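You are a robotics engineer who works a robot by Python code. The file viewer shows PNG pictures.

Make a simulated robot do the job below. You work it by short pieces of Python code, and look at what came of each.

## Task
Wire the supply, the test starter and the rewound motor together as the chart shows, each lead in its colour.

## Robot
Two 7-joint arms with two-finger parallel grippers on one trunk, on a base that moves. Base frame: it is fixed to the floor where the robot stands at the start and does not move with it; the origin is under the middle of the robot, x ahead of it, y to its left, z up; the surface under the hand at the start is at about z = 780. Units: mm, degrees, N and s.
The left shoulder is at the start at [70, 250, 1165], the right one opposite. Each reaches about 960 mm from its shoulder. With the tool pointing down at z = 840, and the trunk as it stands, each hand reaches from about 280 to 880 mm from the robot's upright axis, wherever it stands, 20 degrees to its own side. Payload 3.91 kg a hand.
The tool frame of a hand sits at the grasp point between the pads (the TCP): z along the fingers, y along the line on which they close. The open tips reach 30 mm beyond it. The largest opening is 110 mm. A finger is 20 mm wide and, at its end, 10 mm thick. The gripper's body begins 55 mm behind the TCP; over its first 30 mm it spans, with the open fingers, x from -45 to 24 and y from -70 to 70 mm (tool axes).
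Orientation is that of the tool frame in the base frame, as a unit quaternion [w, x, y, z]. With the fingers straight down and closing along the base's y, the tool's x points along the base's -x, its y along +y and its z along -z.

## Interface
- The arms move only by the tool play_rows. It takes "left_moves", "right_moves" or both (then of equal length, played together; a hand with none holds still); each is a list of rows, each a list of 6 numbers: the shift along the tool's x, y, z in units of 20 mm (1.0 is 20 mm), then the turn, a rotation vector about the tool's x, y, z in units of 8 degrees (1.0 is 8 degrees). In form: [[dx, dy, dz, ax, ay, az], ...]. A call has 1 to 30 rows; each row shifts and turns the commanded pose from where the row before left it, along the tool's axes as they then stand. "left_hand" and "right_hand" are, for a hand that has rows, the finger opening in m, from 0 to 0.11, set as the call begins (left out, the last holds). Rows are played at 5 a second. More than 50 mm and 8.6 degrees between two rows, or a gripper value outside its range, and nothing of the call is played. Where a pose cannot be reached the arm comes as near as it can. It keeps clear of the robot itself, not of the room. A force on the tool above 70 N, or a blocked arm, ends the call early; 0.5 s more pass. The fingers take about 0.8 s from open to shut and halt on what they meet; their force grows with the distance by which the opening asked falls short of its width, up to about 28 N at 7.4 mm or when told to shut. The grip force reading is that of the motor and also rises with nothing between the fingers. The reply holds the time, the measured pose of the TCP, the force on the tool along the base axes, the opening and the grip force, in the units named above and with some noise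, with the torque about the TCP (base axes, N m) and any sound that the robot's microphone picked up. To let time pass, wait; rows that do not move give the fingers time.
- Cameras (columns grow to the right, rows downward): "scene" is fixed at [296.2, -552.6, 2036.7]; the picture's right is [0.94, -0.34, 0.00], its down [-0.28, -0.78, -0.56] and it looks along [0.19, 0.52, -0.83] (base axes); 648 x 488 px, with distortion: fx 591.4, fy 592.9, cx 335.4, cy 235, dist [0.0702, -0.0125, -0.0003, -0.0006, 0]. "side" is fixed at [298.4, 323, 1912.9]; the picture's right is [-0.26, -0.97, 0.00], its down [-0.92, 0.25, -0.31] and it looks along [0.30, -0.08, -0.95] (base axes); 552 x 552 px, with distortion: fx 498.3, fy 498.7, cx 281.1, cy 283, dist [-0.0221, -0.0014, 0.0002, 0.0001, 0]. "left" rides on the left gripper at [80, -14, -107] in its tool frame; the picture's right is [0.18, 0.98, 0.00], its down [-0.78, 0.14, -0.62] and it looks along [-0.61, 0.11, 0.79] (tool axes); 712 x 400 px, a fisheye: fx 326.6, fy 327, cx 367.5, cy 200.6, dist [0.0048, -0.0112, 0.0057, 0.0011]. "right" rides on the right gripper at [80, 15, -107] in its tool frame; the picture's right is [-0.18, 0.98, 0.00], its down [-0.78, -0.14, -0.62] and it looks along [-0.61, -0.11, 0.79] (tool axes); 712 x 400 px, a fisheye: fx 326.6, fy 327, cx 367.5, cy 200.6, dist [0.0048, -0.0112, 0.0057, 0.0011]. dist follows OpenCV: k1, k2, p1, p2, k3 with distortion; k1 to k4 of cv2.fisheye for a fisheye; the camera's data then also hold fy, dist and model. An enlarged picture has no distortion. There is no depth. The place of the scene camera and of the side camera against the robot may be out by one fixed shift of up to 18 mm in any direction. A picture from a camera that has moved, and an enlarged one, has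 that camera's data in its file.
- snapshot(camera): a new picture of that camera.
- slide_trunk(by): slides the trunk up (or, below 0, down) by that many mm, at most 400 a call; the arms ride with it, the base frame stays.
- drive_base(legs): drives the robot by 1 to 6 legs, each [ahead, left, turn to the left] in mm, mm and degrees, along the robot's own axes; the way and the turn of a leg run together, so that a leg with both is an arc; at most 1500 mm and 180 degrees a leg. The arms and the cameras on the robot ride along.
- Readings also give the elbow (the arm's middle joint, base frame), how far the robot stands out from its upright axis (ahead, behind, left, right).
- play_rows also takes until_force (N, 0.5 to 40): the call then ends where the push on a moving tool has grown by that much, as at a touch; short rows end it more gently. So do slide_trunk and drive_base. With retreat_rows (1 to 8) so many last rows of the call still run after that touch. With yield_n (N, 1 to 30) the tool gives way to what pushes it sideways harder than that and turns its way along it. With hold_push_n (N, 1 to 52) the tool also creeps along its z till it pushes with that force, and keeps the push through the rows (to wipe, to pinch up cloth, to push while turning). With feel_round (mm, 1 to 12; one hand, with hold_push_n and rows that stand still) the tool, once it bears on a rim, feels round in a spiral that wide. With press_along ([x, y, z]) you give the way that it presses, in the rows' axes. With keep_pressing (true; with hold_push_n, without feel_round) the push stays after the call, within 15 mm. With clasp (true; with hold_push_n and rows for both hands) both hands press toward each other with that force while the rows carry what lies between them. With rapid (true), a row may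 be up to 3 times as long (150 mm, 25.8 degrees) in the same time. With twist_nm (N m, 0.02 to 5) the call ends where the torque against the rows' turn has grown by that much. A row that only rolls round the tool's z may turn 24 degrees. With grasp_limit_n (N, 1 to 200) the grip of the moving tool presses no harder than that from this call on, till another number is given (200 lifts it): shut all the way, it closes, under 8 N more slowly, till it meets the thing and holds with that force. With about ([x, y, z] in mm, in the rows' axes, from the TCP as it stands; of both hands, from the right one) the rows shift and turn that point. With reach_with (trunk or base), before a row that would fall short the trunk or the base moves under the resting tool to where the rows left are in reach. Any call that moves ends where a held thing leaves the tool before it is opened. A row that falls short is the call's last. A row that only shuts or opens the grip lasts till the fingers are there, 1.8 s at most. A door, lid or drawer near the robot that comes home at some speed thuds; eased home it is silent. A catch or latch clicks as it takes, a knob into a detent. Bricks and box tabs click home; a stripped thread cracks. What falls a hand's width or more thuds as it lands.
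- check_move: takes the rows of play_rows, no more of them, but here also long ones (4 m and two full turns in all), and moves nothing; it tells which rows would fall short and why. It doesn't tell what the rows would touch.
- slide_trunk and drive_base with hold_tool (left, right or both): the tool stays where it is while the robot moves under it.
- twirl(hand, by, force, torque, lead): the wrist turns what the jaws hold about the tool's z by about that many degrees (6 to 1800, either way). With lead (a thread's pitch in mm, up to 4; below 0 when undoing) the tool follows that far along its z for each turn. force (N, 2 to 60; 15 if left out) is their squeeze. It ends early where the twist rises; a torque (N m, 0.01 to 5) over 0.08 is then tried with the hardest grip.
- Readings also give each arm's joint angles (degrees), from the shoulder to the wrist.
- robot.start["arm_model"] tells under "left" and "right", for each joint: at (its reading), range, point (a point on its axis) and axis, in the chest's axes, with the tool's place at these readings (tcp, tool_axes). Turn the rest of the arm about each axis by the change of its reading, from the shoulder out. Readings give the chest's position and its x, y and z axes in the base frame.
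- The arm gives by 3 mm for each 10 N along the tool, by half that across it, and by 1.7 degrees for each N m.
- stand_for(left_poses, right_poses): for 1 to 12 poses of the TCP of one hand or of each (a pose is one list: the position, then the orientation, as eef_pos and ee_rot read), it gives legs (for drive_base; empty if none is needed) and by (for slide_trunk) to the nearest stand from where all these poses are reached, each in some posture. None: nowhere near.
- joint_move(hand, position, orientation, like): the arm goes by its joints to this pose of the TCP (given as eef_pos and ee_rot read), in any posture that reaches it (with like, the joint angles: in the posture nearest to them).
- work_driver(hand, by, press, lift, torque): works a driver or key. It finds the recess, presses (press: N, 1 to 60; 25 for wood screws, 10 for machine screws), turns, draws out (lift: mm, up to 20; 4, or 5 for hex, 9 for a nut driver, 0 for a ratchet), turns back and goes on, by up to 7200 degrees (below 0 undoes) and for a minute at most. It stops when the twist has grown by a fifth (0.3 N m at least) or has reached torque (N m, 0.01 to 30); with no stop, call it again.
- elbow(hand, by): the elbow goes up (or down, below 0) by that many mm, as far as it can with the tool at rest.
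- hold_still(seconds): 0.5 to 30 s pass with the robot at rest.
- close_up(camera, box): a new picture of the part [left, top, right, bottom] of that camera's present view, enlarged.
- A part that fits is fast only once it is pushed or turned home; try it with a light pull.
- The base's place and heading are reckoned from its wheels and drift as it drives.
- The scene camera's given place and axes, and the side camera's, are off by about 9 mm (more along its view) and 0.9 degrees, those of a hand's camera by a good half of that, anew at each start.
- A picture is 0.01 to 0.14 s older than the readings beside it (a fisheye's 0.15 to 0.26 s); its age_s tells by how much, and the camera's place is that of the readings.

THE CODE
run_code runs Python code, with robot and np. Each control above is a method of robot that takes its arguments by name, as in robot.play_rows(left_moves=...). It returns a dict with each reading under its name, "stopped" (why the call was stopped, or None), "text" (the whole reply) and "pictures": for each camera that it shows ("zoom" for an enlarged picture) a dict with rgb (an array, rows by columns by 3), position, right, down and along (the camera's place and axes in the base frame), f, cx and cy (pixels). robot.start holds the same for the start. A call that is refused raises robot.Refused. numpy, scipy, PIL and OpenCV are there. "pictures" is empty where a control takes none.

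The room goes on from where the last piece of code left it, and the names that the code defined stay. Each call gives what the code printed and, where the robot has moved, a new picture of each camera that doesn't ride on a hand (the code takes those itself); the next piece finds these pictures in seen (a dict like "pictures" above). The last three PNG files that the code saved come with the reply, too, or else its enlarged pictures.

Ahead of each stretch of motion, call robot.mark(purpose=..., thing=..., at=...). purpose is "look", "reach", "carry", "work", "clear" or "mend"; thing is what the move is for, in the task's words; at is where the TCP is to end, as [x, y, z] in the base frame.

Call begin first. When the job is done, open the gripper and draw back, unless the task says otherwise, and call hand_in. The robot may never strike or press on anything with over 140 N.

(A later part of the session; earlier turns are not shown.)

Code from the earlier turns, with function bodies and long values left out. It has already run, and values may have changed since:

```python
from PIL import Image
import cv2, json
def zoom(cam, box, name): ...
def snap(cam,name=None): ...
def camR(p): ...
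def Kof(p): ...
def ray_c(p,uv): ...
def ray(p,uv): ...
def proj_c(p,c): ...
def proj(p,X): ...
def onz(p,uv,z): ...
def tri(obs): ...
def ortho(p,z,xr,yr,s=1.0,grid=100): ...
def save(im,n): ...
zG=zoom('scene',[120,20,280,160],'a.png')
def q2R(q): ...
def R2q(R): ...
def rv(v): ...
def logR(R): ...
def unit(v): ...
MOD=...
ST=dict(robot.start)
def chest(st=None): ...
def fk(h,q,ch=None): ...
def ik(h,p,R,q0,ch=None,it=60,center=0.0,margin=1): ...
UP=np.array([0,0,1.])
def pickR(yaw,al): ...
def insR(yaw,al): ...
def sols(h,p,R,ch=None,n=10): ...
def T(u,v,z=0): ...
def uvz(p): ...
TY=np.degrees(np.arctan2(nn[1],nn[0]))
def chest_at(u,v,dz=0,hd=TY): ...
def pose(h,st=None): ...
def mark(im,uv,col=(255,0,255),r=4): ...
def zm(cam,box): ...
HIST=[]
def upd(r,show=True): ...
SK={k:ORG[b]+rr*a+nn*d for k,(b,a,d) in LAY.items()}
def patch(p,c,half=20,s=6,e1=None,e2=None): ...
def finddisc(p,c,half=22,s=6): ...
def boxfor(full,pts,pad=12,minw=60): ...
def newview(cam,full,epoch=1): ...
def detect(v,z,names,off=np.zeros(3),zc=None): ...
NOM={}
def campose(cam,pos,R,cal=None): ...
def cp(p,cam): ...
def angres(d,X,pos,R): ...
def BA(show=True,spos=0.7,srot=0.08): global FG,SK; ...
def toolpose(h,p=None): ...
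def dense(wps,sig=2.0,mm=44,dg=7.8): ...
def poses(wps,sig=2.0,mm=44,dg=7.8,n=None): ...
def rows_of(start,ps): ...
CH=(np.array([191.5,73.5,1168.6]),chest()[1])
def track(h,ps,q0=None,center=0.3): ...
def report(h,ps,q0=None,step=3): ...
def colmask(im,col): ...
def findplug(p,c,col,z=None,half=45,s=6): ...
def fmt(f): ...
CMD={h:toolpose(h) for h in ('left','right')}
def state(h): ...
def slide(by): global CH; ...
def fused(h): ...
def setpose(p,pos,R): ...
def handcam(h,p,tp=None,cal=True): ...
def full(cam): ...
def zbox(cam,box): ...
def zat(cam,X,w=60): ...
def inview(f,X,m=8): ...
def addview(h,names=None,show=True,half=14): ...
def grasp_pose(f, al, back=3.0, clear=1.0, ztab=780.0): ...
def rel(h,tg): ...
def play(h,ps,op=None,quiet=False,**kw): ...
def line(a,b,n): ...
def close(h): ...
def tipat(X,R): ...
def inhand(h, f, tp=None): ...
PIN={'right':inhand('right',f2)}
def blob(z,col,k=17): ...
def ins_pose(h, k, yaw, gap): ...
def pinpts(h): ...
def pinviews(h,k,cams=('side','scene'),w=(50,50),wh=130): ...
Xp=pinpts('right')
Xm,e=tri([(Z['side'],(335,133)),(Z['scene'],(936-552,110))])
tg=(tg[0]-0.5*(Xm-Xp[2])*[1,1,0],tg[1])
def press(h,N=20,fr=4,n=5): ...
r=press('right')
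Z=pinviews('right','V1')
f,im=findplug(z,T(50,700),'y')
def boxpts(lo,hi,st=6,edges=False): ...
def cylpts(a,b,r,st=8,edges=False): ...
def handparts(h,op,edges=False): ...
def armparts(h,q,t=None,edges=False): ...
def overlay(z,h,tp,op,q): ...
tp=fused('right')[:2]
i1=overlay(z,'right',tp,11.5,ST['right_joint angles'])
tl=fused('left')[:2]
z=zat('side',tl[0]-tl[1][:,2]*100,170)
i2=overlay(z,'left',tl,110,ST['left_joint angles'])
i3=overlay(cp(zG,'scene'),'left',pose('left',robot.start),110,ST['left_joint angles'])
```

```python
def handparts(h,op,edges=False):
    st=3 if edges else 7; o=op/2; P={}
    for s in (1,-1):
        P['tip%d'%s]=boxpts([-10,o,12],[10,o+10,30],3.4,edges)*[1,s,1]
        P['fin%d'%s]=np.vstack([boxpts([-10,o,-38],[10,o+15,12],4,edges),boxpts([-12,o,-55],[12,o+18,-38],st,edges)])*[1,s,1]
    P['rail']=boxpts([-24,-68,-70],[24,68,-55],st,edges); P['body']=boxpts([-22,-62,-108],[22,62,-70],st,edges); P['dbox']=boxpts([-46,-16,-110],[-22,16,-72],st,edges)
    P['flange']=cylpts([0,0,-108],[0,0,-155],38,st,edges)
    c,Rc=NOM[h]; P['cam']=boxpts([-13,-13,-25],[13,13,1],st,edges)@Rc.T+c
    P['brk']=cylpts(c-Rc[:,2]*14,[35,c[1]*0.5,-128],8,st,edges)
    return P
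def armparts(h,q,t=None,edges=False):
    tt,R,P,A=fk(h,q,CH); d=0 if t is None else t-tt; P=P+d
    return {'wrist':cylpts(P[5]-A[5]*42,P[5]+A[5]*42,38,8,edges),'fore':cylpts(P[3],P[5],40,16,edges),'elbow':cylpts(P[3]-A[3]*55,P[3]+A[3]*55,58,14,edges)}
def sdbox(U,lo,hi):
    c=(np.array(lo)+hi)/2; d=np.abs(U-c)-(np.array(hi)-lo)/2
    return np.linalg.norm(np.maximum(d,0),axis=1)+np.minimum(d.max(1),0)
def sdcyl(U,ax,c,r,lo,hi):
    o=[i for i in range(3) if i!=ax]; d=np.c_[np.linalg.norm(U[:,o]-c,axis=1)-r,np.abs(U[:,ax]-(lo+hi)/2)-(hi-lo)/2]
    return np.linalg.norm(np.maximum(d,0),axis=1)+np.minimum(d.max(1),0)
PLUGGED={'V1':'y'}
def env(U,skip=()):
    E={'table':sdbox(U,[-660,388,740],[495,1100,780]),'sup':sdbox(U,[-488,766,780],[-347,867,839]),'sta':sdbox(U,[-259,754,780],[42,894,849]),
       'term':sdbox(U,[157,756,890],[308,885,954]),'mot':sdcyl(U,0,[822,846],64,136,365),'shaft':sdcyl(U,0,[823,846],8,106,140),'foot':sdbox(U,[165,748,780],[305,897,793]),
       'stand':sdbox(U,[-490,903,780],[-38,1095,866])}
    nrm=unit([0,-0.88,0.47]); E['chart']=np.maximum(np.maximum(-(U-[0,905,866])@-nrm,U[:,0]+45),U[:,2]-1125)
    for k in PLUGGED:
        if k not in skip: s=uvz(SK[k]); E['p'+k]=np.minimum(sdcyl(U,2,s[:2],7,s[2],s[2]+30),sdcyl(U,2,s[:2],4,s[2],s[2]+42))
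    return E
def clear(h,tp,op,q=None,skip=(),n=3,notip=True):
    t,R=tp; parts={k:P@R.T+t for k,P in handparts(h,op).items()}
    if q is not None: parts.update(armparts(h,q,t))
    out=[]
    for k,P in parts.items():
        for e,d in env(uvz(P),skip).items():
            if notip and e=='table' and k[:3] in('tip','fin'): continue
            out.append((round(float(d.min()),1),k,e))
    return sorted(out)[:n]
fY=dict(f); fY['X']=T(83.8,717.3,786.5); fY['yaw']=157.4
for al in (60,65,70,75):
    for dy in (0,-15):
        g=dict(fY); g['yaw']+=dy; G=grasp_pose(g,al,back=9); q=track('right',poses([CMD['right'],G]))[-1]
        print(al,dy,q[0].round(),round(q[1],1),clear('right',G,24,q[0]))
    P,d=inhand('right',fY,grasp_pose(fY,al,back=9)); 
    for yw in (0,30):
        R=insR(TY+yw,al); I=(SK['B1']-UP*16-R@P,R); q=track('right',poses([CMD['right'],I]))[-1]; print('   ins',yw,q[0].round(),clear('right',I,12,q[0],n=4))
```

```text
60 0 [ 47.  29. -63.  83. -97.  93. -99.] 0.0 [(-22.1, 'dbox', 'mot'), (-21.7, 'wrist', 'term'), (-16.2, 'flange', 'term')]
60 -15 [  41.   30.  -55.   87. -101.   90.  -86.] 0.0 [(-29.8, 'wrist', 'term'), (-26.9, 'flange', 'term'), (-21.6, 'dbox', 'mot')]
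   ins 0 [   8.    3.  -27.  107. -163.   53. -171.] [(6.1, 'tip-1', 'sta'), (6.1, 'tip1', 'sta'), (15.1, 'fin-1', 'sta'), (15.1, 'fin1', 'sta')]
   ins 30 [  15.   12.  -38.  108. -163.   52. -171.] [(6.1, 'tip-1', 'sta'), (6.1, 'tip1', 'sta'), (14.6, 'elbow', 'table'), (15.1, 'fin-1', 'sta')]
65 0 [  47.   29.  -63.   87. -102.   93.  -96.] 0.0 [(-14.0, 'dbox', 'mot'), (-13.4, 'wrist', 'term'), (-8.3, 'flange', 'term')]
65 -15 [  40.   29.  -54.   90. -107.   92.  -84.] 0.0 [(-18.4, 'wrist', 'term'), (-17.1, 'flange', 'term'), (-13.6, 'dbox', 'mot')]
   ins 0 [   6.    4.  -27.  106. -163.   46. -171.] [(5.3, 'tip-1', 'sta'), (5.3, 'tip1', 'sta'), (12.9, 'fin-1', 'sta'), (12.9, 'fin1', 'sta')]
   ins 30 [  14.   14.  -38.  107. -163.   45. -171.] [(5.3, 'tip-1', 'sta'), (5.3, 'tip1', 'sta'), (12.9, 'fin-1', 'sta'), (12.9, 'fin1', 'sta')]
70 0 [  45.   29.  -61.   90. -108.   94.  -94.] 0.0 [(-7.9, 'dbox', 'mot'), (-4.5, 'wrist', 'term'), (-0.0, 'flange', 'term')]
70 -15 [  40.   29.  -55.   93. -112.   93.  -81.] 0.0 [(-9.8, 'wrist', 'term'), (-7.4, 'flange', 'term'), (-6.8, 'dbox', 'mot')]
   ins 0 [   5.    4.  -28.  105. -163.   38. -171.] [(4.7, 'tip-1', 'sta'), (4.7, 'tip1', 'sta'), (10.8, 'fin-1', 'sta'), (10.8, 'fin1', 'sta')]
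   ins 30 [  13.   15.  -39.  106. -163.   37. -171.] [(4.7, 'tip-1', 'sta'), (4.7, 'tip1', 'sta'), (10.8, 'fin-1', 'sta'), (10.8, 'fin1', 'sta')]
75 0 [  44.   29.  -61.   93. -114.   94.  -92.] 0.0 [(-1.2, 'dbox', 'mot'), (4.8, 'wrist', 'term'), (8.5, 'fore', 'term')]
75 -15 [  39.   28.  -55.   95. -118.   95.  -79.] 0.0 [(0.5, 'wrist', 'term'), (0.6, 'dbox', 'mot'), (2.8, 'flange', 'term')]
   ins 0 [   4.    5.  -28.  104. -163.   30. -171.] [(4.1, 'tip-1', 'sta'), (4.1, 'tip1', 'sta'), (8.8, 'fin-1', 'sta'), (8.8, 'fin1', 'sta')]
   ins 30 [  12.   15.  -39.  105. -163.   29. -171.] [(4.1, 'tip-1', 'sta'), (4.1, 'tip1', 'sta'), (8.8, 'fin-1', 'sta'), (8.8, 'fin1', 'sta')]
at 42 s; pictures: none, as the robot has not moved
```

```python
def manifold(h,tp,n=24):
    # all postures for a pose, by sweeping the elbow
    m=MOD[h]; out=[]
    for q in sols(h,tp[0],tp[1],CH,n=n):
        for sg in (1,-1):
            qq=q.copy(); prev=None
            for i in range(40):
                t,R,P,A=fk(h,qq,CH); J=np.vstack([np.cross(A,t-P).T,200*A.T]); nv=np.linalg.svd(J)[2][-1]
                nv=nv*(sg if prev is None else np.sign(nv@prev)); prev=nv
                out.append((qq.copy(),uvz(P[3])))
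                q2=qq+nv*10
                if (q2<m['rng'][:,0]).any() or (q2>m['rng'][:,1]).any(): break
                qq,e=ik(h,tp[0],tp[1],q2,CH,it=6)
                if e>1: break
    return out
def margin(h,q): m=MOD[h]['rng']; return float(np.minimum(q-m[:,0],m[:,1]-q).min())
def branches(h,tp,n=10):
    B={}
    for q,el in manifold(h,tp,n):
        if el[2]<900 or q[0]<-30: continue
        key=(int(round((q[4]+q[6])/180)),int(np.sign(q[5])))
        sc=min(margin(h,q),35)+min(el[2]-900,150)/15
        if key not in B or sc>B[key][0]: B[key]=(sc,q,el)
    return sorted(B.values(),key=lambda b:-b[0])
P45=(np.array([25.,0,54]),unit([1,0,1]))
def insP(k,yw,al=45): R=insR(TY+yw,al); return SK[k]+UP*20-R[:,2]*30,R
for h,k,yw in [('right','B1',0),('right','B1',40),('right','W1',0),('right','U2',15),('left','B1',0),('left','W1',-20),('left','sL2',0)]:
    for sc,q,el in branches(h,insP(k,yw),6)[:4]: print(h,k,yw,q.round(),el.round(),round(margin(h,q)))
```

```text
right B1 0 [  78.   12. -110.  103.   27.  -81.  108.] [ 284.  654. 1147.] 34
right B1 0 [  91.    5. -125.  103. -144.   73.  -59.] [ 240.  668. 1232.] 20
right B1 0 [ 48.  13. -77. 103.   6. -91.  77.] [295. 562. 974.] 24
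right B1 40 [ 61.  28. -88. 107.  28. -53.  52.] [ 394.  583. 1059.] 37
right B1 40 [  71.   28. -100.  107.   28.  -49.   63.] [ 390.  610. 1113.] 37
right B1 40 [  62.   28.  -90.  107. -152.   53. -127.] [ 394.  588. 1068.] 12
right B1 40 [  73.   27. -102.  107. -153.   48. -115.] [ 388.  614. 1122.] 11
right W1 0 [ 40.  57. -50. 127.  29. -76.  59.] [ 549.  426. 1068.] 17
right W1 0 [ 46.  59. -57. 127.  30. -75.  63.] [ 556.  432. 1090.] 17
right W1 0 [  88.   62. -106.  127. -148.   63.  -97.] [ 567.  469. 1222.] 16
right W1 0 [  40.   57.  -49.  127. -151.   77. -121.] [ 548.  425. 1065.] 13
right U2 15 [ 42.  52. -47. 117.  39. -67.  39.] [ 526.  452. 1052.] 27
right U2 15 [ 60.  58. -70. 117.  40. -59.  50.] [ 550.  468. 1126.] 27
right U2 15 [  69.   59.  -82.  117. -139.   55. -125.] [ 555.  477. 1160.] 25
right U2 15 [  58.   57.  -68.  117. -140.   60. -131.] [ 549.  467. 1119.] 24
left B1 0 [  77.   23. -110.  110.   24.  -80.  105.] [-414.  636. 1146.] 34
left B1 0 [ 46.  24. -74. 110.   7. -88.  75.] [-420.  542.  978.] 27
left B1 0 [  93.   14. -128.  111. -149.   71.  -58.] [-361.  662. 1245.] 15
left W1 -20 [  76.  -12.  -92.   81. -147.   77. -101.] [-175.  646. 1144.] 11
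left W1 -20 [ 72. -12. -88.  81.  28. -80.  75.] [-175.  638. 1115.] 11
left W1 -20 [ 62. -13. -78.  81.  18. -84.  65.] [-168.  612. 1059.] 10
left W1 -20 [  62.  -13.  -78.   81. -162.   84. -115.] [-167.  612. 1058.] 2
left sL2 0 [  79.   68. -113.  111.   20.  -41.   84.] [-643.  433. 1198.] 33
left sL2 0 [ 44.  69. -71. 111.  25. -46.  65.] [-644.  391. 1124.] 33
at 42 s; pictures: none, as the robot has not moved
```

```python
def jpath(h,q0,q1,n=14): 
    out=[]
    for s in np.linspace(0,1,n):
        q=np.array(q0)*(1-s)+np.array(q1)*s; t,R,_,_=fk(h,q,CH); out.append(((t,R),q))
    return out
def sweep(h,ps,qs,op,skip=(),show=True):
    c=[clear(h,tp,op,q,skip,n=1)[0]+(i,) for i,(tp,q) in enumerate(zip(ps,qs))]
    if show: print('clear',sorted(c)[:3])
    return min(c)[0]
def jmove(h,tp,like):
    r=upd(robot.joint_move(hand=h,position=tp[0].tolist(),orientation=R2q(tp[1]),like=[float(x) for x in like]),False); CMD[h]=tp
    extra={k:v for k,v in r.items() if k not in robot.start and k!='pictures' and 'joints allow' not in k}
    if r['stopped'] or extra: print('STOP',r['stopped'],extra)
    print(state(h)); return r
G=grasp_pose(fY,90,back=11,clear=0.5); H=(G[0]+UP*45,G[1])
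p0,R0=CMD['right']; Bk=(p0-R0[:,2]*75+UP*35,R0)
psr=[(p0,R0),(p0,R0)]+poses([CMD['right'],(p0-R0[:,2]*30+UP*3,R0),Bk],sig=0.5,mm=30)
q1=track('right',psr)[-1][0]
qH,e=ik('right',H[0],H[1],[80,30,-100,95,-95,85,-85],CH); print(qH,e,uvz(fk('right',qH,CH)[2][3]),clear('right',G,26,qH))
jp=jpath('right',q1,qH); print([uvz(t+R[:,2]*30).round().tolist() for (t,R),q in jp]); sweep('right',[a for a,b in jp],[b for a,b in jp],24)
```

```text
[  76.1   32.6 -101.5  103.8 -106.5   74.8  -70.7] 0.00024234430651157623 [ 421.5  603.7 1148.3] [(16.5, 'rail', 'sta'), (23.2, 'dbox', 'mot'), (24.3, 'fin1', 'sta')]
[[249.0, 727.0, 1014.0], [226.0, 740.0, 989.0], [196.0, 750.0, 966.0], [163.0, 756.0, 945.0], [128.0, 757.0, 926.0], [93.0, 755.0, 909.0], [62.0, 749.0, 893.0], [37.0, 740.0, 878.0], [20.0, 730.0, 863.0], [12.0, 720.0, 849.0], [15.0, 713.0, 837.0], [28.0, 710.0, 827.0], [52.0, 711.0, 823.0], [84.0, 718.0, 826.0]]
clear [(-12.4, 'tip-1', 'term', 3), (-3.5, 'fin-1', 'term', 4), (-0.7, 'tip-1', 'term', 2)]
at 42 s; pictures: none, as the robot has not moved
```

```python
def plan(h,ps,op,q0=None,skip=(),step=0):
    tr=track(h,ps,q0); qs=[a for a,b in tr]
    print(h,len(ps),'rows; end q',qs[-1].round(),'elbow',uvz(fk(h,qs[-1],CH)[2][3]).round(),'min margin',round(min(margin(h,q) for q in qs)),'max err',round(max(b for a,b in tr),1),end=' ')
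    sweep(h,ps,qs,op,skip); return qs[-1]
w=logR(R0.T@G[1])
ps1=[(p0,R0),(p0,R0)]+poses([CMD['right'],(p0-R0[:,2]*45+UP*5,R0),tipat(T(170,670,985),R0@rv(w*0.4)),tipat(T(90,705,900),G[1]),H],sig=1.0,mm=40)
q=plan('right',ps1,22,skip=('V1',)); q=plan('right',line(H,G,3),26,q)
f3=dict(X=T(-15,655,786.5),yaw=TY+108); f3['d']=np.array([np.cos(np.radians(f3['yaw'])),np.sin(np.radians(f3['yaw'])),0])
G2=grasp_pose(f3,90,back=11,clear=1); q=plan('right',poses([G,(G[0]+UP*15,G[1]),(G2[0]+UP*15,G2[1]),G2]),12,q)
G3=grasp_pose(f3,45,back=5,clear=0.5); q=plan('right',poses([G2,G3]),19,q)
I=insP('B1',30); q=plan('right',poses([G3,(G3[0]+UP*80,G3[1]),(I[0]+UP*60,I[1]),I]),12,q)
ck=robot.check_move(right_moves=rows_of(CMD['right'],ps1))['text']; print(ck)
```

```text
right 20 rows; end q [  52.   31.  -70.  104. -122.   95.  -80.] elbow [ 413.  548. 1022.] min margin 1 max err 17.0 clear [(6.5, 'tip1', 'term', 0), (6.5, 'tip1', 'term', 1), (9.8, 'tip1', 'term', 2)]
right 3 rows; end q [  54.   31.  -79.  100. -122.   87.  -79.] elbow [ 415.  553. 1031.] min margin 24 max err 0.0 clear [(16.5, 'rail', 'sta', 2), (22.5, 'rail', 'sta', 1), (27.3, 'fin1', 'sta', 0)]
right 7 rows; end q [  57.   21.  -88.  103. -122.   87.  -26.] elbow [ 349.  588. 1031.] min margin 26 max err 0.0 clear [(24.5, 'rail', 'sta', 0), (29.7, 'rail', 'sta', 1), (31.4, 'rail', 'sta', 2)]
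right 8 rows; end q [ 46.  36. -76.  99. -87.  55. -62.] elbow [ 442.  511. 1006.] min margin 31 max err 0.0 clear [(3.8, 'wrist', 'term', 7), (8.8, 'rail', 'sta', 6), (10.8, 'rail', 'sta', 5)]
right 20 rows; end q [  73.   24. -104.  108. -157.   57. -103.] elbow [ 369.  623. 1124.] min margin 7 max err 0.0 clear [(10.3, 'rail', 'sta', 0), (12.4, 'tip-1', 'sta', 19), (29.5, 'tip-1', 'sta', 18)]
right hand would fall short: row 9, 10, 11 (row 9: joint 4, 5 at its end (1 is at the shoulder); short by 16.0 mm and 6.0 degrees; another posture of the arm reaches the last pose; with reach_with the robot looks for a place from which the rows are in reach)
at 42 s; pictures: scene, side
```

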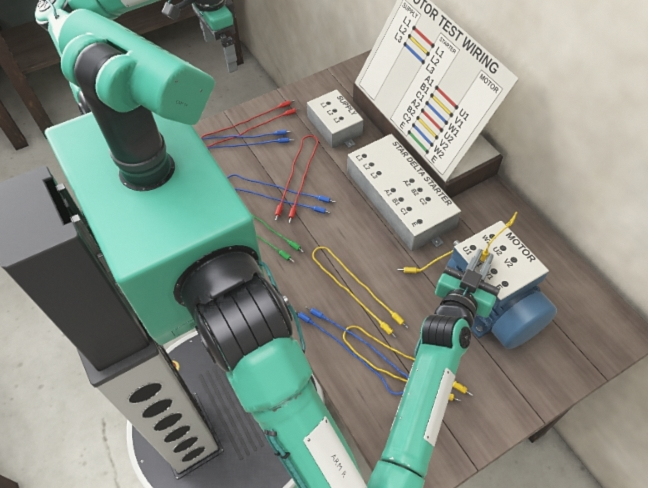

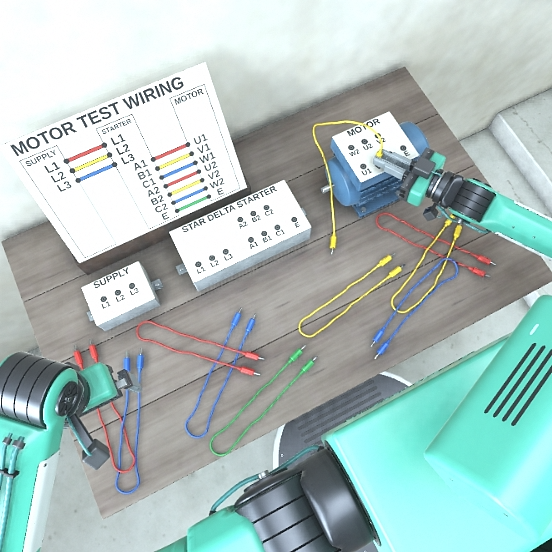

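```python
def go(h,ps,op=None,**kw):
    ck=robot.check_move(**{h+'_moves':rows_of(CMD[h],ps)})['text']
    if not ck.startswith('every'): raise RuntimeError(ck)
    return play(h,ps,op,**kw)
ps1=[(p0,R0)]+poses([CMD['right'],(p0-R0[:,2]*35+UP*8,R0),tipat(T(205,742,1020),R0@rv(w*0.15)),tipat(T(130,725,1000),R0@rv(w*0.65)),tipat(T(88,715,930),G[1]),H],sig=0.8,mm=36)
q=plan('right',ps1,22,skip=('V1',))
if len(ps1)<=30 and max(e for _,e in track('right',ps1))<1:
    robot.mark(purpose='clear',thing='yellow plug in motor V1',at=(p0-R0[:,2]*35+UP*8).tolist())
    play('right',ps1[:1],op=25)
    robot.mark(purpose='reach',thing='second plug of the yellow lead',at=G[0].tolist())
    go('right',ps1[1:])
    z=zat('right',fY['X'],140); f,im=findplug(z,fY['X'],'y'); print(fmt(f)); snap('right','a.png')
    save(zat('scene',SK['V1']+UP*15,45)['rgb'],'b.png')
```

```text
right 20 rows; end q [  58.   33.  -79.  104. -117.   90.  -77.] elbow [ 421.  565. 1056.] min margin 3 max err 0.0 clear [(6.5, 'tip1', 'term', 0), (11.0, 'tip1', 'term', 1), (24.6, 'tip-1', 'term', 2)]
STOP None {'left_mean force': [-0.22, -0.12, 0.25], 'right_mean force': [-0.2, 0.14, 0.45]}
right t=42.2 tip [213.2 792.7 969.9] err [ 0.6  0.3 -0.9] rot [-0.1 -0.4  0.1] F [ 0.1 -0.  -0.6] open 25.2 grip 0.1 q [2, 50, -22, 119, -165, 13, -149] el [523. 292. 977.] chestz 1237.4
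right t=47.2 tip [ 83.8 717.6 824.9] err [-0.8 -0.6 -0.6] rot [-0.2 -0.3 -0.4] F [ 0.3  0.4 -0.2] open 25.2 grip 0.1 q [48, 30, -66, 104, -125, 98, -81] el [ 408.  535. 1003.] chestz 1236.2
uvz [ 85.2 717.2 786.5] yaw 157.4 w 13.7 l 31.3
at 47 s; pictures: scene, side, a.png, b.png
```

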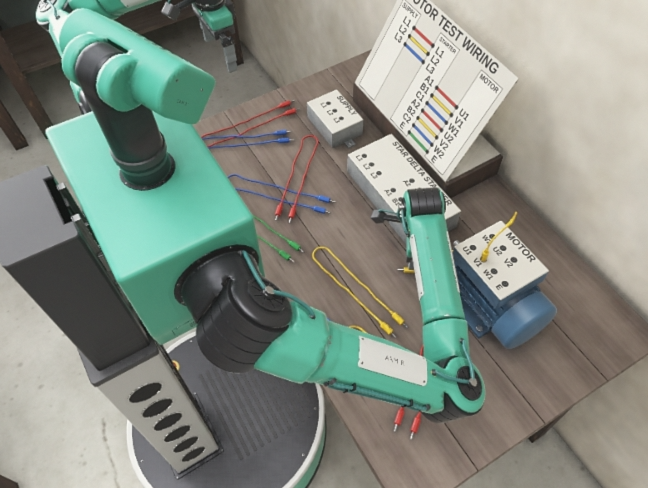

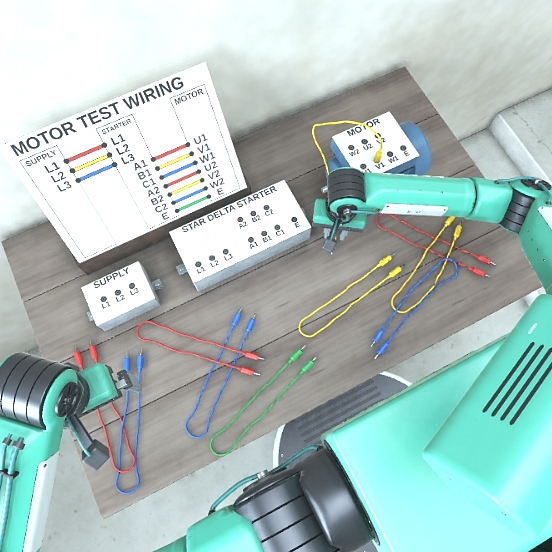

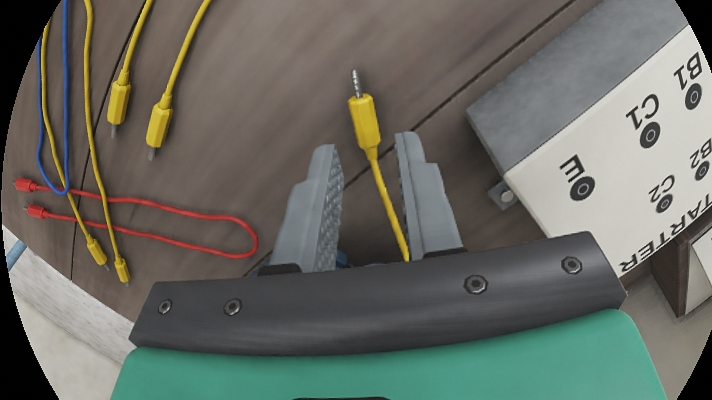

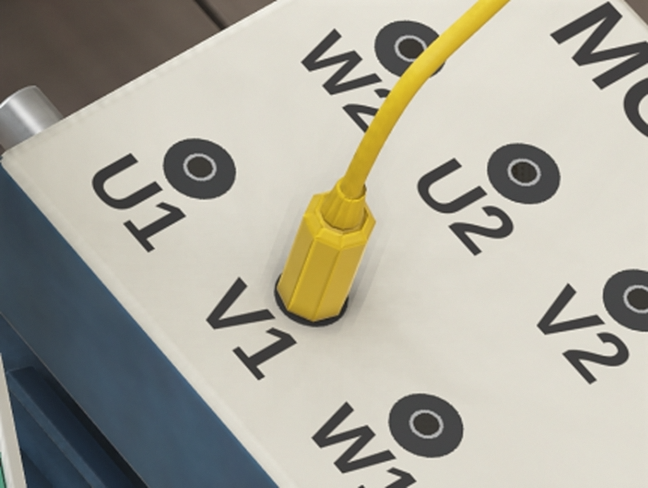

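```python
q0=HIST[-2]['right_joint angles']
for c_ in (0,0.1,0.3): print(c_,track('right',ps1[1:],q0,center=c_)[-1][0].round())
addview('right',['E','C1','B1','C2'])
def dirof(yaw): return np.array([np.cos(np.radians(yaw)),np.sin(np.radians(yaw)),0])
G=rel('right',grasp_pose(f,90,back=11,clear=0.8))
play('right',line(CMD['right'],G,4)); close('right')
f3=dict(X=T(-35,650,786.5),yaw=TY+100); f3['d']=dirof(f3['yaw'])
G2=grasp_pose(f3,90,back=11,clear=1.4); G2=(np.r_[G2[0][:2],CMD['right'][0][2]],G2[1])
robot.mark(purpose='carry',thing='second yellow plug, out from beside the motor',at=G2[0].tolist())
ps=poses([CMD['right'],(G[0]+UP*20+T(-15,-25),G[1]),(G2[0]+UP*20,G2[1]),G2],sig=0.7,mm=30); plan('right',ps,12)
go('right',ps)
G3=grasp_pose(f3,45,back=5,clear=1.5); plan('right',poses([G2,G3]),19)
snap('right','a.png')
```

```text
0 [  42.   27.  -57.  104. -130.  103.  -86.]
0.1 [  47.   29.  -64.  104. -126.   99.  -83.]
0.3 [  58.   33.  -79.  104. -117.   90.  -77.]
right {'E': [0.2, 1.2], 'C1': [-0.8, 1.1], 'B1': [-1.5, 0.9], 'C2': [-1.0, 2.8]}
right t=48.3 tip [ 86.8 718.8 779. ] err [ 0.2  1.  -2.2] rot [-0.2 -0.3 -0.3] F [-0.   0.3  0.3] open 25.2 grip 0.0 q [46, 30, -68, 100, -128, 93, -83] el [408. 525. 993.] chestz 1236.2
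right t=48.9 tip [ 87.3 718.7 779. ] err [ 0.7  0.9 -2.8] rot [-0.2 -0.3 -0.3] F [-0.8  0.8  1.3] open 12.2 grip 27.8 q [46, 30, -68, 100, -128, 93, -83] el [406. 526. 991.] chestz 1236.2
right 9 rows; end q [  56.   19.  -87.  102. -124.   89.  -17.] elbow [ 331.  586. 1018.] min margin 22 max err 0.0 clear [(24.2, 'rail', 'sta', 0), (35.6, 'rail', 'sta', 1), (37.2, 'rail', 'sta', 8)]
right t=51.2 tip [-33.3 652.5 780.5] err [ 0.8  2.2 -1.3] rot [ 0.2 -0.3 -0. ] F [-0.3  0.4  2.4] open 12.2 grip 27.9 q [45, 17, -74, 102, -132, 97, -24] el [322. 543. 963.] chestz 1236.5
right 8 rows; end q [  37.   34.  -68.  103. -100.   56.  -51.] elbow [430. 481. 969.] min margin 21 max err 0.0 clear [(22.2, 'rail', 'sta', 7), (22.7, 'rail', 'sta', 6), (23.9, 'rail', 'sta', 5)]
at 51 s; pictures: scene, side, a.png
```

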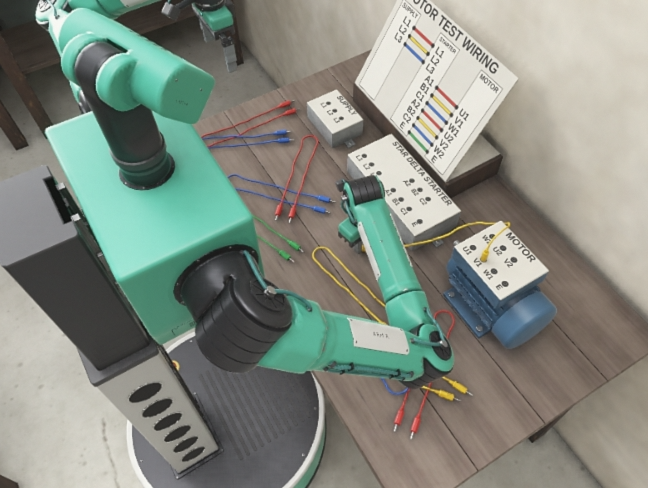

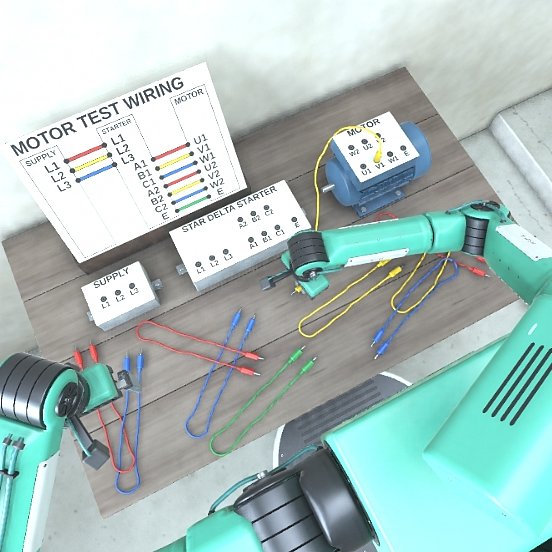

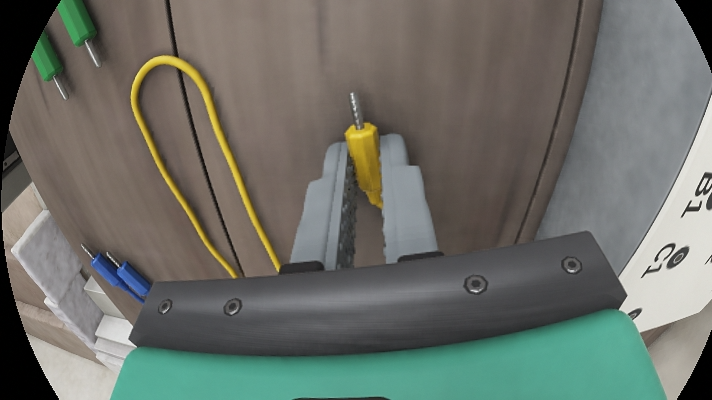

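```python
_tr=track
def track(h,ps,q0=None,center=0.06): return _tr(h,ps,q0,center)
q=plan('right',poses([CMD['right'],G3]),19)
for yw in (0,20,40):
    I=insP('B1',yw); plan('right',poses([G3,(G3[0]+UP*80,G3[1]),(I[0]+UP*60,I[1]),I]),12,q)
qq,e=ik('right',*CMD['right'],[80,20,-115,102,-110,70,-10],CH); print(qq,uvz(fk('right',qq,CH)[2][3]))
q=plan('right',poses([CMD['right'],G3]),19,qq)
for yw in (0,20,40):
    I=insP('B1',yw); plan('right',poses([G3,(G3[0]+UP*80,G3[1]),(I[0]+UP*60,I[1]),I]),12,q)
```

```text
right 8 rows; end q [  31.   31.  -59.  103. -104.   61.  -52.] elbow [416. 459. 942.] min margin 20 max err 0.0 clear [(22.2, 'rail', 'sta', 7), (22.7, 'rail', 'sta', 6), (23.9, 'rail', 'sta', 5)]
right 18 rows; end q [  73.   13. -105.  103. -156.   84.  -77.] elbow [ 294.  644. 1119.] min margin 8 max err 0.0 clear [(12.4, 'tip-1', 'sta', 17), (23.6, 'rail', 'sta', 0), (29.8, 'tip-1', 'sta', 16)]
right 20 rows; end q [  68.   22.  -99.  107. -160.   68.  -98.] elbow [ 352.  619. 1093.] min margin 4 max err 0.0 clear [(12.4, 'tip-1', 'sta', 19), (23.5, 'rail', 'sta', 0), (29.3, 'tip-1', 'sta', 18)]
right 22 rows; end q [  63.   28.  -91.  107. -152.   52. -126.] elbow [ 394.  591. 1073.] min margin 12 max err 0.0 clear [(12.4, 'tip-1', 'sta', 21), (23.5, 'rail', 'sta', 0), (29.1, 'tip-1', 'sta', 20)]
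[  77.5   15.  -112.2  102.1 -108.4   68.4   -7.2] [ 308.3  648.  1143.6]
right 8 rows; end q [ 61.  36. -99. 103. -85.  35. -49.] elbow [ 443.  558. 1072.] min margin 36 max err 0.0 clear [(22.2, 'rail', 'sta', 7), (22.7, 'rail', 'sta', 6), (23.9, 'rail', 'sta', 5)]
right 18 rows; end q [  91.    5. -124.  103. -145.   73.  -59.] elbow [ 243.  668. 1229.] min margin 19 max err 0.0 clear [(12.4, 'tip-1', 'sta', 17), (23.6, 'rail', 'sta', 0), (29.8, 'tip-1', 'sta', 16)]
right 20 rows; end q [  86.   16. -120.  107. -155.   61.  -78.] elbow [ 314.  656. 1202.] min margin 9 max err 0.0 clear [(12.4, 'tip-1', 'sta', 19), (23.5, 'rail', 'sta', 0), (29.3, 'tip-1', 'sta', 18)]
right 22 rows; end q [  81.   25. -113.  107. -154.   44. -105.] elbow [ 374.  633. 1170.] min margin 10 max err 0.0 clear [(12.4, 'tip-1', 'sta', 21), (23.5, 'rail', 'sta', 0), (29.1, 'tip-1', 'sta', 20)]
at 51 s; pictures: none, as the robot has not moved
```

```python
robot.mark(purpose='reach',thing='second yellow plug, slanted grip',at=G3[0].tolist())
G3=rel('right',grasp_pose(f3,45,back=5,clear=1.5))
c0=CMD['right']; up1=(c0[0]+UP*1.5,c0[1]); w=logR(c0[1].T@G3[1]); k=np.array([-10,0,30.]); a0=up1[0]+c0[1]@k; a1=G3[0]+G3[1]@k
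ps=[c0,c0,up1]+[(a0+(a1-a0)*s-(c0[1]@rv(w*s))@k,c0[1]@rv(w*s)) for s in (0.08,0.24,0.42,0.60,0.78,0.93,1)]
go('right',ps,op=21)
z=zat('right',f3['X'],150); f,im=findplug(z,f3['X'],'y'); print(fmt(f)); save(z['rgb'],'a.png')
t,R,_=fused('right'); print('corner',uvz(t+R@k),'plug in tool',R.T@(f['X']-t),R.T@f['d'])
```

```text
right t=54.0 tip [-36.7 648.4 788.8] err [ 1.   0.8 -1.7] rot [-0.2 -0.4 -0.1] F [-0.2 -0.2 -0.6] open 21.2 grip 0.0 q [30, 31, -57, 103, -105, 63, -52] el [412. 450. 933.] chestz 1236.5
None
Traceback (most recent call last):
  File "code43", line 8, in <module>
    t,R,_=fused('right'); print('corner',uvz(t+R@k),'plug in tool',R.T@(f['X']-t),R.T@f['d'])
                                                                        ~^^^^^
TypeError: 'NoneType' object is not subscriptable
at 54 s; pictures: scene, side, a.png
```

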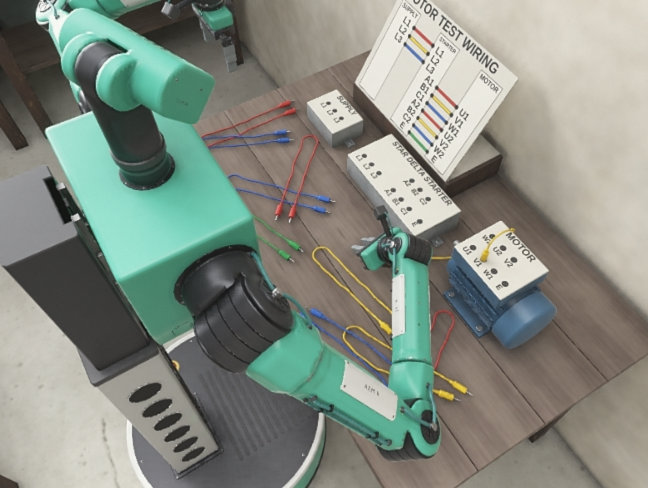

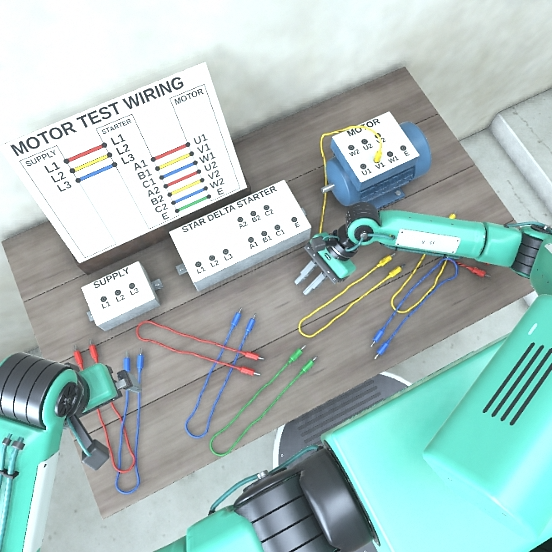

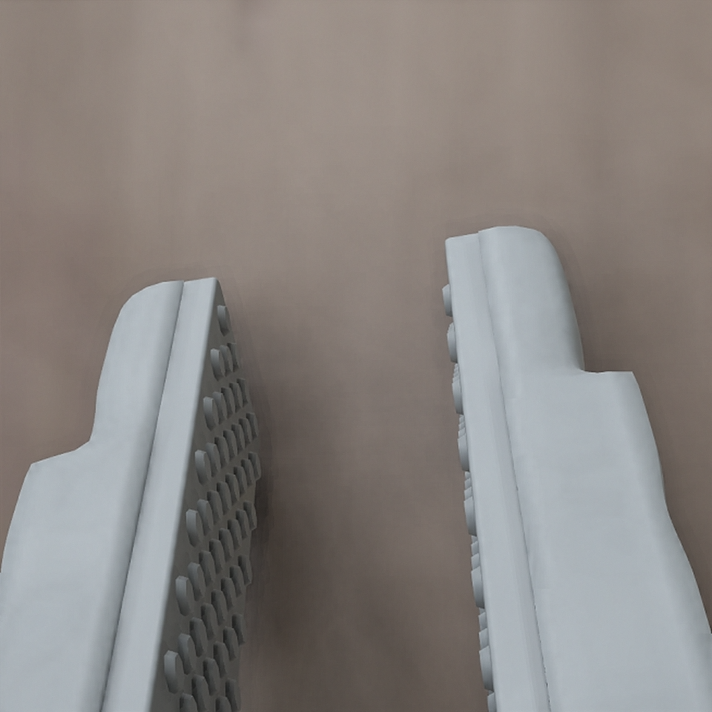

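```python
z1=zat('side',T(50,710,800),110); z2=zat('scene',T(50,710,800),130); p=snap('right'); z3=zat('left',T(50,710,800),90)
save(np.hstack([z1['rgb'],np.pad(z2['rgb'],((0,64),(0,0),(0,0))),cv2.resize(z3['rgb'],(552,552))]),'a.png'); save(p['rgb'],'b.png')
```

```text
at 54 s; pictures: a.png, b.png
```

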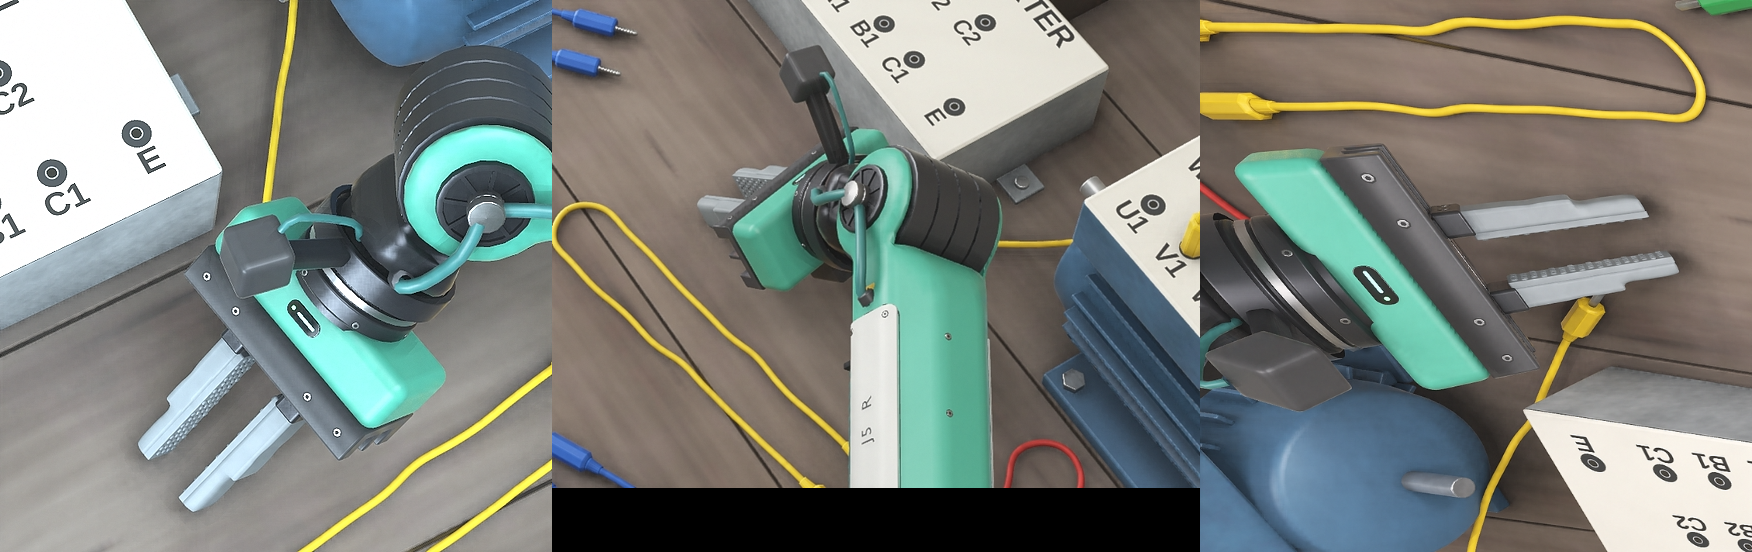

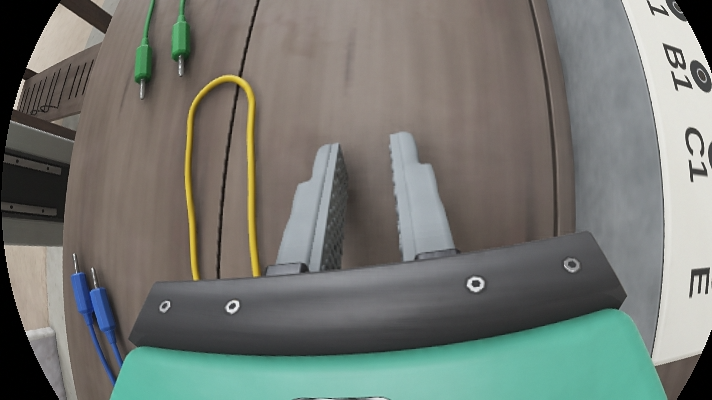

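```python
f,im=findplug(z3,T(40,690),'y'); print(fmt(f)); save(im,'a.png')
fY2=f
qn=ST['right_joint angles']
for al in (50,55,60,65,70):
    for dy in (0,-10,-20,-30):
        g=dict(f); g['yaw']+=dy; g['d']=dirof(g['yaw']); G=grasp_pose(g,al,back=7); q=track('right',poses([CMD['right'],G]))[-1]
        print(al,dy,clear('right',G,30,q[0],n=2))
for al in (60,65,70):
    P,d=inhand('right',f,grasp_pose(f,al,back=7)); R=insR(TY+30,al); I=(SK['B1']-UP*16-R@P,R); print(al,[c for c in clear('right',I,12,None,n=12) if c[1][:3] not in('tip','fin')][:3])
```

```text
uvz [ 38.6 716.2 786.5] yaw 147.7 w 14.4 l 39.1
50 0 [(-27.0, 'wrist', 'term'), (-25.6, 'fore', 'term')]
50 -10 [(-31.4, 'wrist', 'term'), (-27.8, 'fore', 'term')]
50 -20 [(-28.1, 'wrist', 'term'), (-27.4, 'fore', 'term')]
50 -30 [(-25.8, 'wrist', 'term'), (-19.3, 'fore', 'term')]
55 0 [(-16.3, 'fore', 'term'), (-15.0, 'wrist', 'term')]
55 -10 [(-24.1, 'wrist', 'term'), (-18.2, 'fore', 'term')]
55 -20 [(-21.5, 'wrist', 'term'), (-18.0, 'fore', 'term')]
55 -30 [(-15.6, 'wrist', 'term'), (-11.3, 'fore', 'term')]
60 0 [(-7.9, 'fore', 'term'), (-4.1, 'fin1', 'sta')]
60 -10 [(-12.0, 'wrist', 'term'), (-8.3, 'fore', 'term')]
60 -20 [(-10.4, 'wrist', 'term'), (-5.8, 'fore', 'term')]
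60 -30 [(-8.4, 'wrist', 'term'), (-2.8, 'fore', 'term')]
65 0 [(-4.3, 'fin1', 'sta'), (-0.5, 'fore', 'term')]
65 -10 [(-0.8, 'fin1', 'sta'), (0.2, 'wrist', 'term')]
65 -20 [(-4.9, 'wrist', 'term'), (1.7, 'fin1', 'sta')]
65 -30 [(2.9, 'wrist', 'term'), (4.5, 'fore', 'term')]
70 0 [(-4.3, 'fin1', 'sta'), (7.1, 'rail', 'sta')]
70 -10 [(-0.9, 'fin1', 'sta'), (7.1, 'rail', 'sta')]
70 -20 [(1.3, 'fin1', 'sta'), (9.0, 'wrist', 'term')]
70 -30 [(3.5, 'fin1', 'sta'), (9.8, 'wrist', 'term')]
60 [(34.7, 'rail', 'sta'), (47.0, 'body', 'sta'), (63.0, 'cam', 'table')]
65 [(26.9, 'rail', 'sta'), (39.3, 'body', 'sta'), (46.8, 'cam', 'table')]
70 [(19.1, 'rail', 'sta'), (30.9, 'cam', 'table'), (31.9, 'body', 'sta')]
at 54 s; pictures: a.png
```

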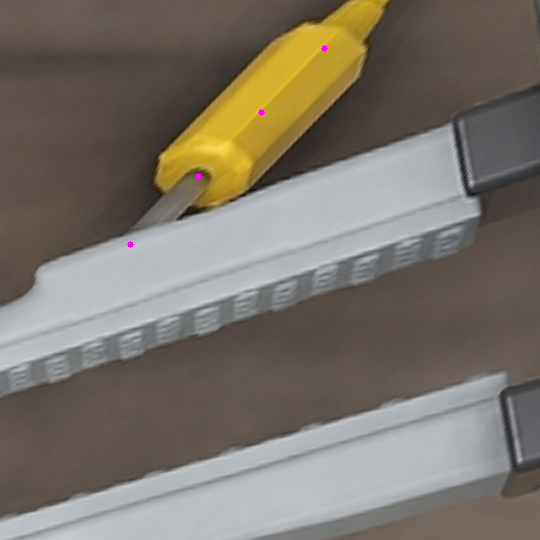

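```python
def grasp2(f,al,back,dy=0,roll=0,op=24,clr=0.8):
    yaw=f['yaw']+dy; d=dirof(yaw); R=rv(d*np.radians(roll))@pickR(yaw,al)
    c=f['X']-d*back; k=np.array([-10,0,30.]); low=min((R@[0,s*(op/2+8),0])[2] for s in (1,-1))
    return np.array([c[0],c[1],780+clr-low])-R@k,R
for al in (68,72):
  for dy in (-8,-15):
    for roll in (-5,0,5):
        G=grasp2(f,al,7,dy,roll); q=track('right',poses([CMD['right'],G]))[-1]; print(al,dy,roll,clear('right',G,24,q[0],n=3))
```

```text
68 -8 -5 [(1.0, 'wrist', 'term'), (4.9, 'fin1', 'sta'), (9.2, 'fore', 'term')]
68 -8 0 [(-0.2, 'fin1', 'sta'), (5.4, 'rail', 'sta'), (7.0, 'fore', 'term')]
68 -8 5 [(-3.0, 'fin1', 'sta'), (0.9, 'rail', 'sta'), (5.0, 'fore', 'term')]
68 -15 -5 [(3.4, 'wrist', 'term'), (7.1, 'fin1', 'sta'), (13.0, 'fore', 'term')]
68 -15 0 [(1.5, 'fin1', 'sta'), (5.3, 'wrist', 'term'), (8.1, 'rail', 'sta')]
68 -15 5 [(-1.4, 'fin1', 'sta'), (3.5, 'rail', 'sta'), (7.2, 'fore', 'term')]
72 -8 -5 [(4.5, 'fin1', 'sta'), (13.2, 'wrist', 'term'), (13.9, 'tip1', 'sta')]
72 -8 0 [(-0.8, 'fin1', 'sta'), (8.3, 'rail', 'sta'), (12.7, 'tip1', 'sta')]
72 -8 5 [(-3.4, 'fin1', 'sta'), (3.8, 'rail', 'sta'), (11.5, 'tip1', 'sta')]
72 -15 -5 [(7.3, 'fin1', 'sta'), (13.8, 'tip1', 'sta'), (14.2, 'wrist', 'term')]
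72 -15 0 [(2.3, 'fin1', 'sta'), (8.7, 'rail', 'sta'), (12.4, 'tip1', 'sta')]
72 -15 5 [(-1.6, 'fin1', 'sta'), (3.8, 'rail', 'sta'), (11.2, 'tip1', 'sta')]
at 54 s; pictures: none, as the robot has not moved
```

```python
G=grasp2(f,72,7,-12,-5); H=(G[0]+UP*32+T(4,-4),G[1])
c0=CMD['right']; w=logR(c0[1].T@G[1])
robot.mark(purpose='mend',thing='second yellow plug, which slid back',at=G[0].tolist())
ps=poses([c0,tipat(T(-10,665,825),c0[1]@rv(w*0.5)),H],sig=0.8,mm=30); plan('right',ps,24)
go('right',ps,op=25)
z=zat('right',f['X'],150); f,im=findplug(z,f['X'],'y'); print(fmt(f)); snap('right','a.png'); addview('right',['E','C1','B1','C2'])
G=grasp2(f,72,7,-12,-5); print(clear('right',G,25,ST['right_joint angles']))
```

```text
right 7 rows; end q [  48.   32.  -67.  101. -110.   82.  -65.] elbow [ 419.  533. 1009.] min margin 33 max err 0.0 clear [(12.2, 'fin1', 'sta', 6), (18.4, 'fin1', 'sta', 5), (19.1, 'rail', 'sta', 1)]
right t=55.9 tip [ 42.5 710.3 815.5] err [ 1.8 -0.4 -2.1] rot [-0.1 -0.2  0. ] F [ 0.5 -0.  -0.3] open 25.2 grip 0.1 q [47, 32, -66, 101, -111, 82, -65] el [ 419.  527. 1004.] chestz 1236.5
uvz [ 38.  716.7 786.5] yaw 148.0 w 12.7 l 29.6
right {'E': [0.7, -0.3], 'C1': [0.2, -0.6], 'B1': [-0.1, -0.9], 'C2': [-0.1, 0.7]}
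[(4.6, 'fin1', 'sta'), (12.9, 'tip1', 'sta'), (14.3, 'wrist', 'term')]
at 56 s; pictures: scene, side, a.png
```

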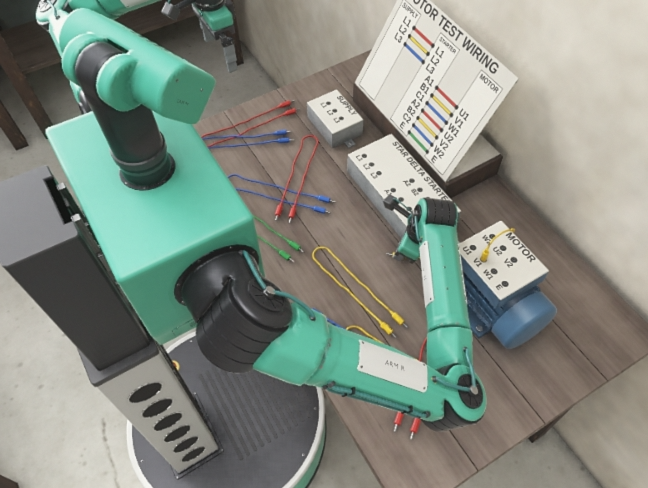

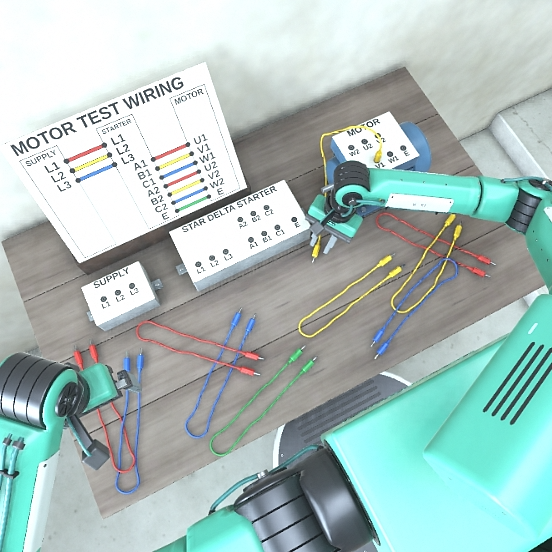

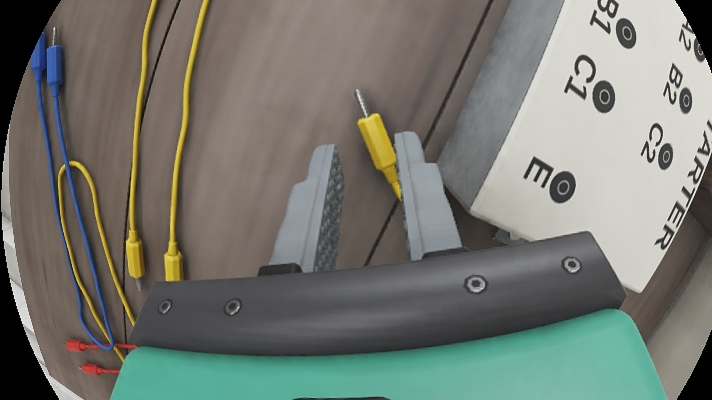

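```python
G=rel('right',grasp2(f,72,10,-12,-5,op=25,clr=0.3))
play('right',line(CMD['right'],G,4)); 
p_,R_=CMD['right']; play('right',[(p_-UP*0.5,R_)],op=0)
g=dict(f); g['d']=dirof(f['yaw']-12); PIN['right']=inhand('right',g); print(PIN)
def pinzoom(h,w=130):
    X=pinpts(h); z=zat(h,(X[0]+X[1]*2)/3,w); im=z['rgb'].copy(); mark(im,proj(z,X),r=3); print(proj(z,X).round(1).tolist()); return z,im
z,im=pinzoom('right'); save(im,'a.png')
```

```text
right t=56.9 tip [ 38.9 717.1 786.1] err [ 2.1  1.5 -0.9] rot [-0.1 -0.1 -0.5] F [ 1.5  0.1 -0.8] open 25.2 grip 0.0 q [45, 30, -66, 97, -113, 80, -68] el [408. 526. 992.] chestz 1236.7
right t=57.5 tip [ 39.2 717.2 785.6] err [ 2.3  1.7 -0.8] rot [-0.2 -0.1 -0.4] F [-0.4  0.3  2.2] open 11.3 grip 27.9 q [45, 30, -66, 97, -113, 80, -68] el [408. 526. 992.] chestz 1238.3
{'right': (array([30.8,  0. , 38.6]), array([1. , 0. , 0.3]))}
[[337.5, 256.3], [371.0, 443.9], [427.5, 760.3]]
at 58 s; pictures: scene, side, a.png
```

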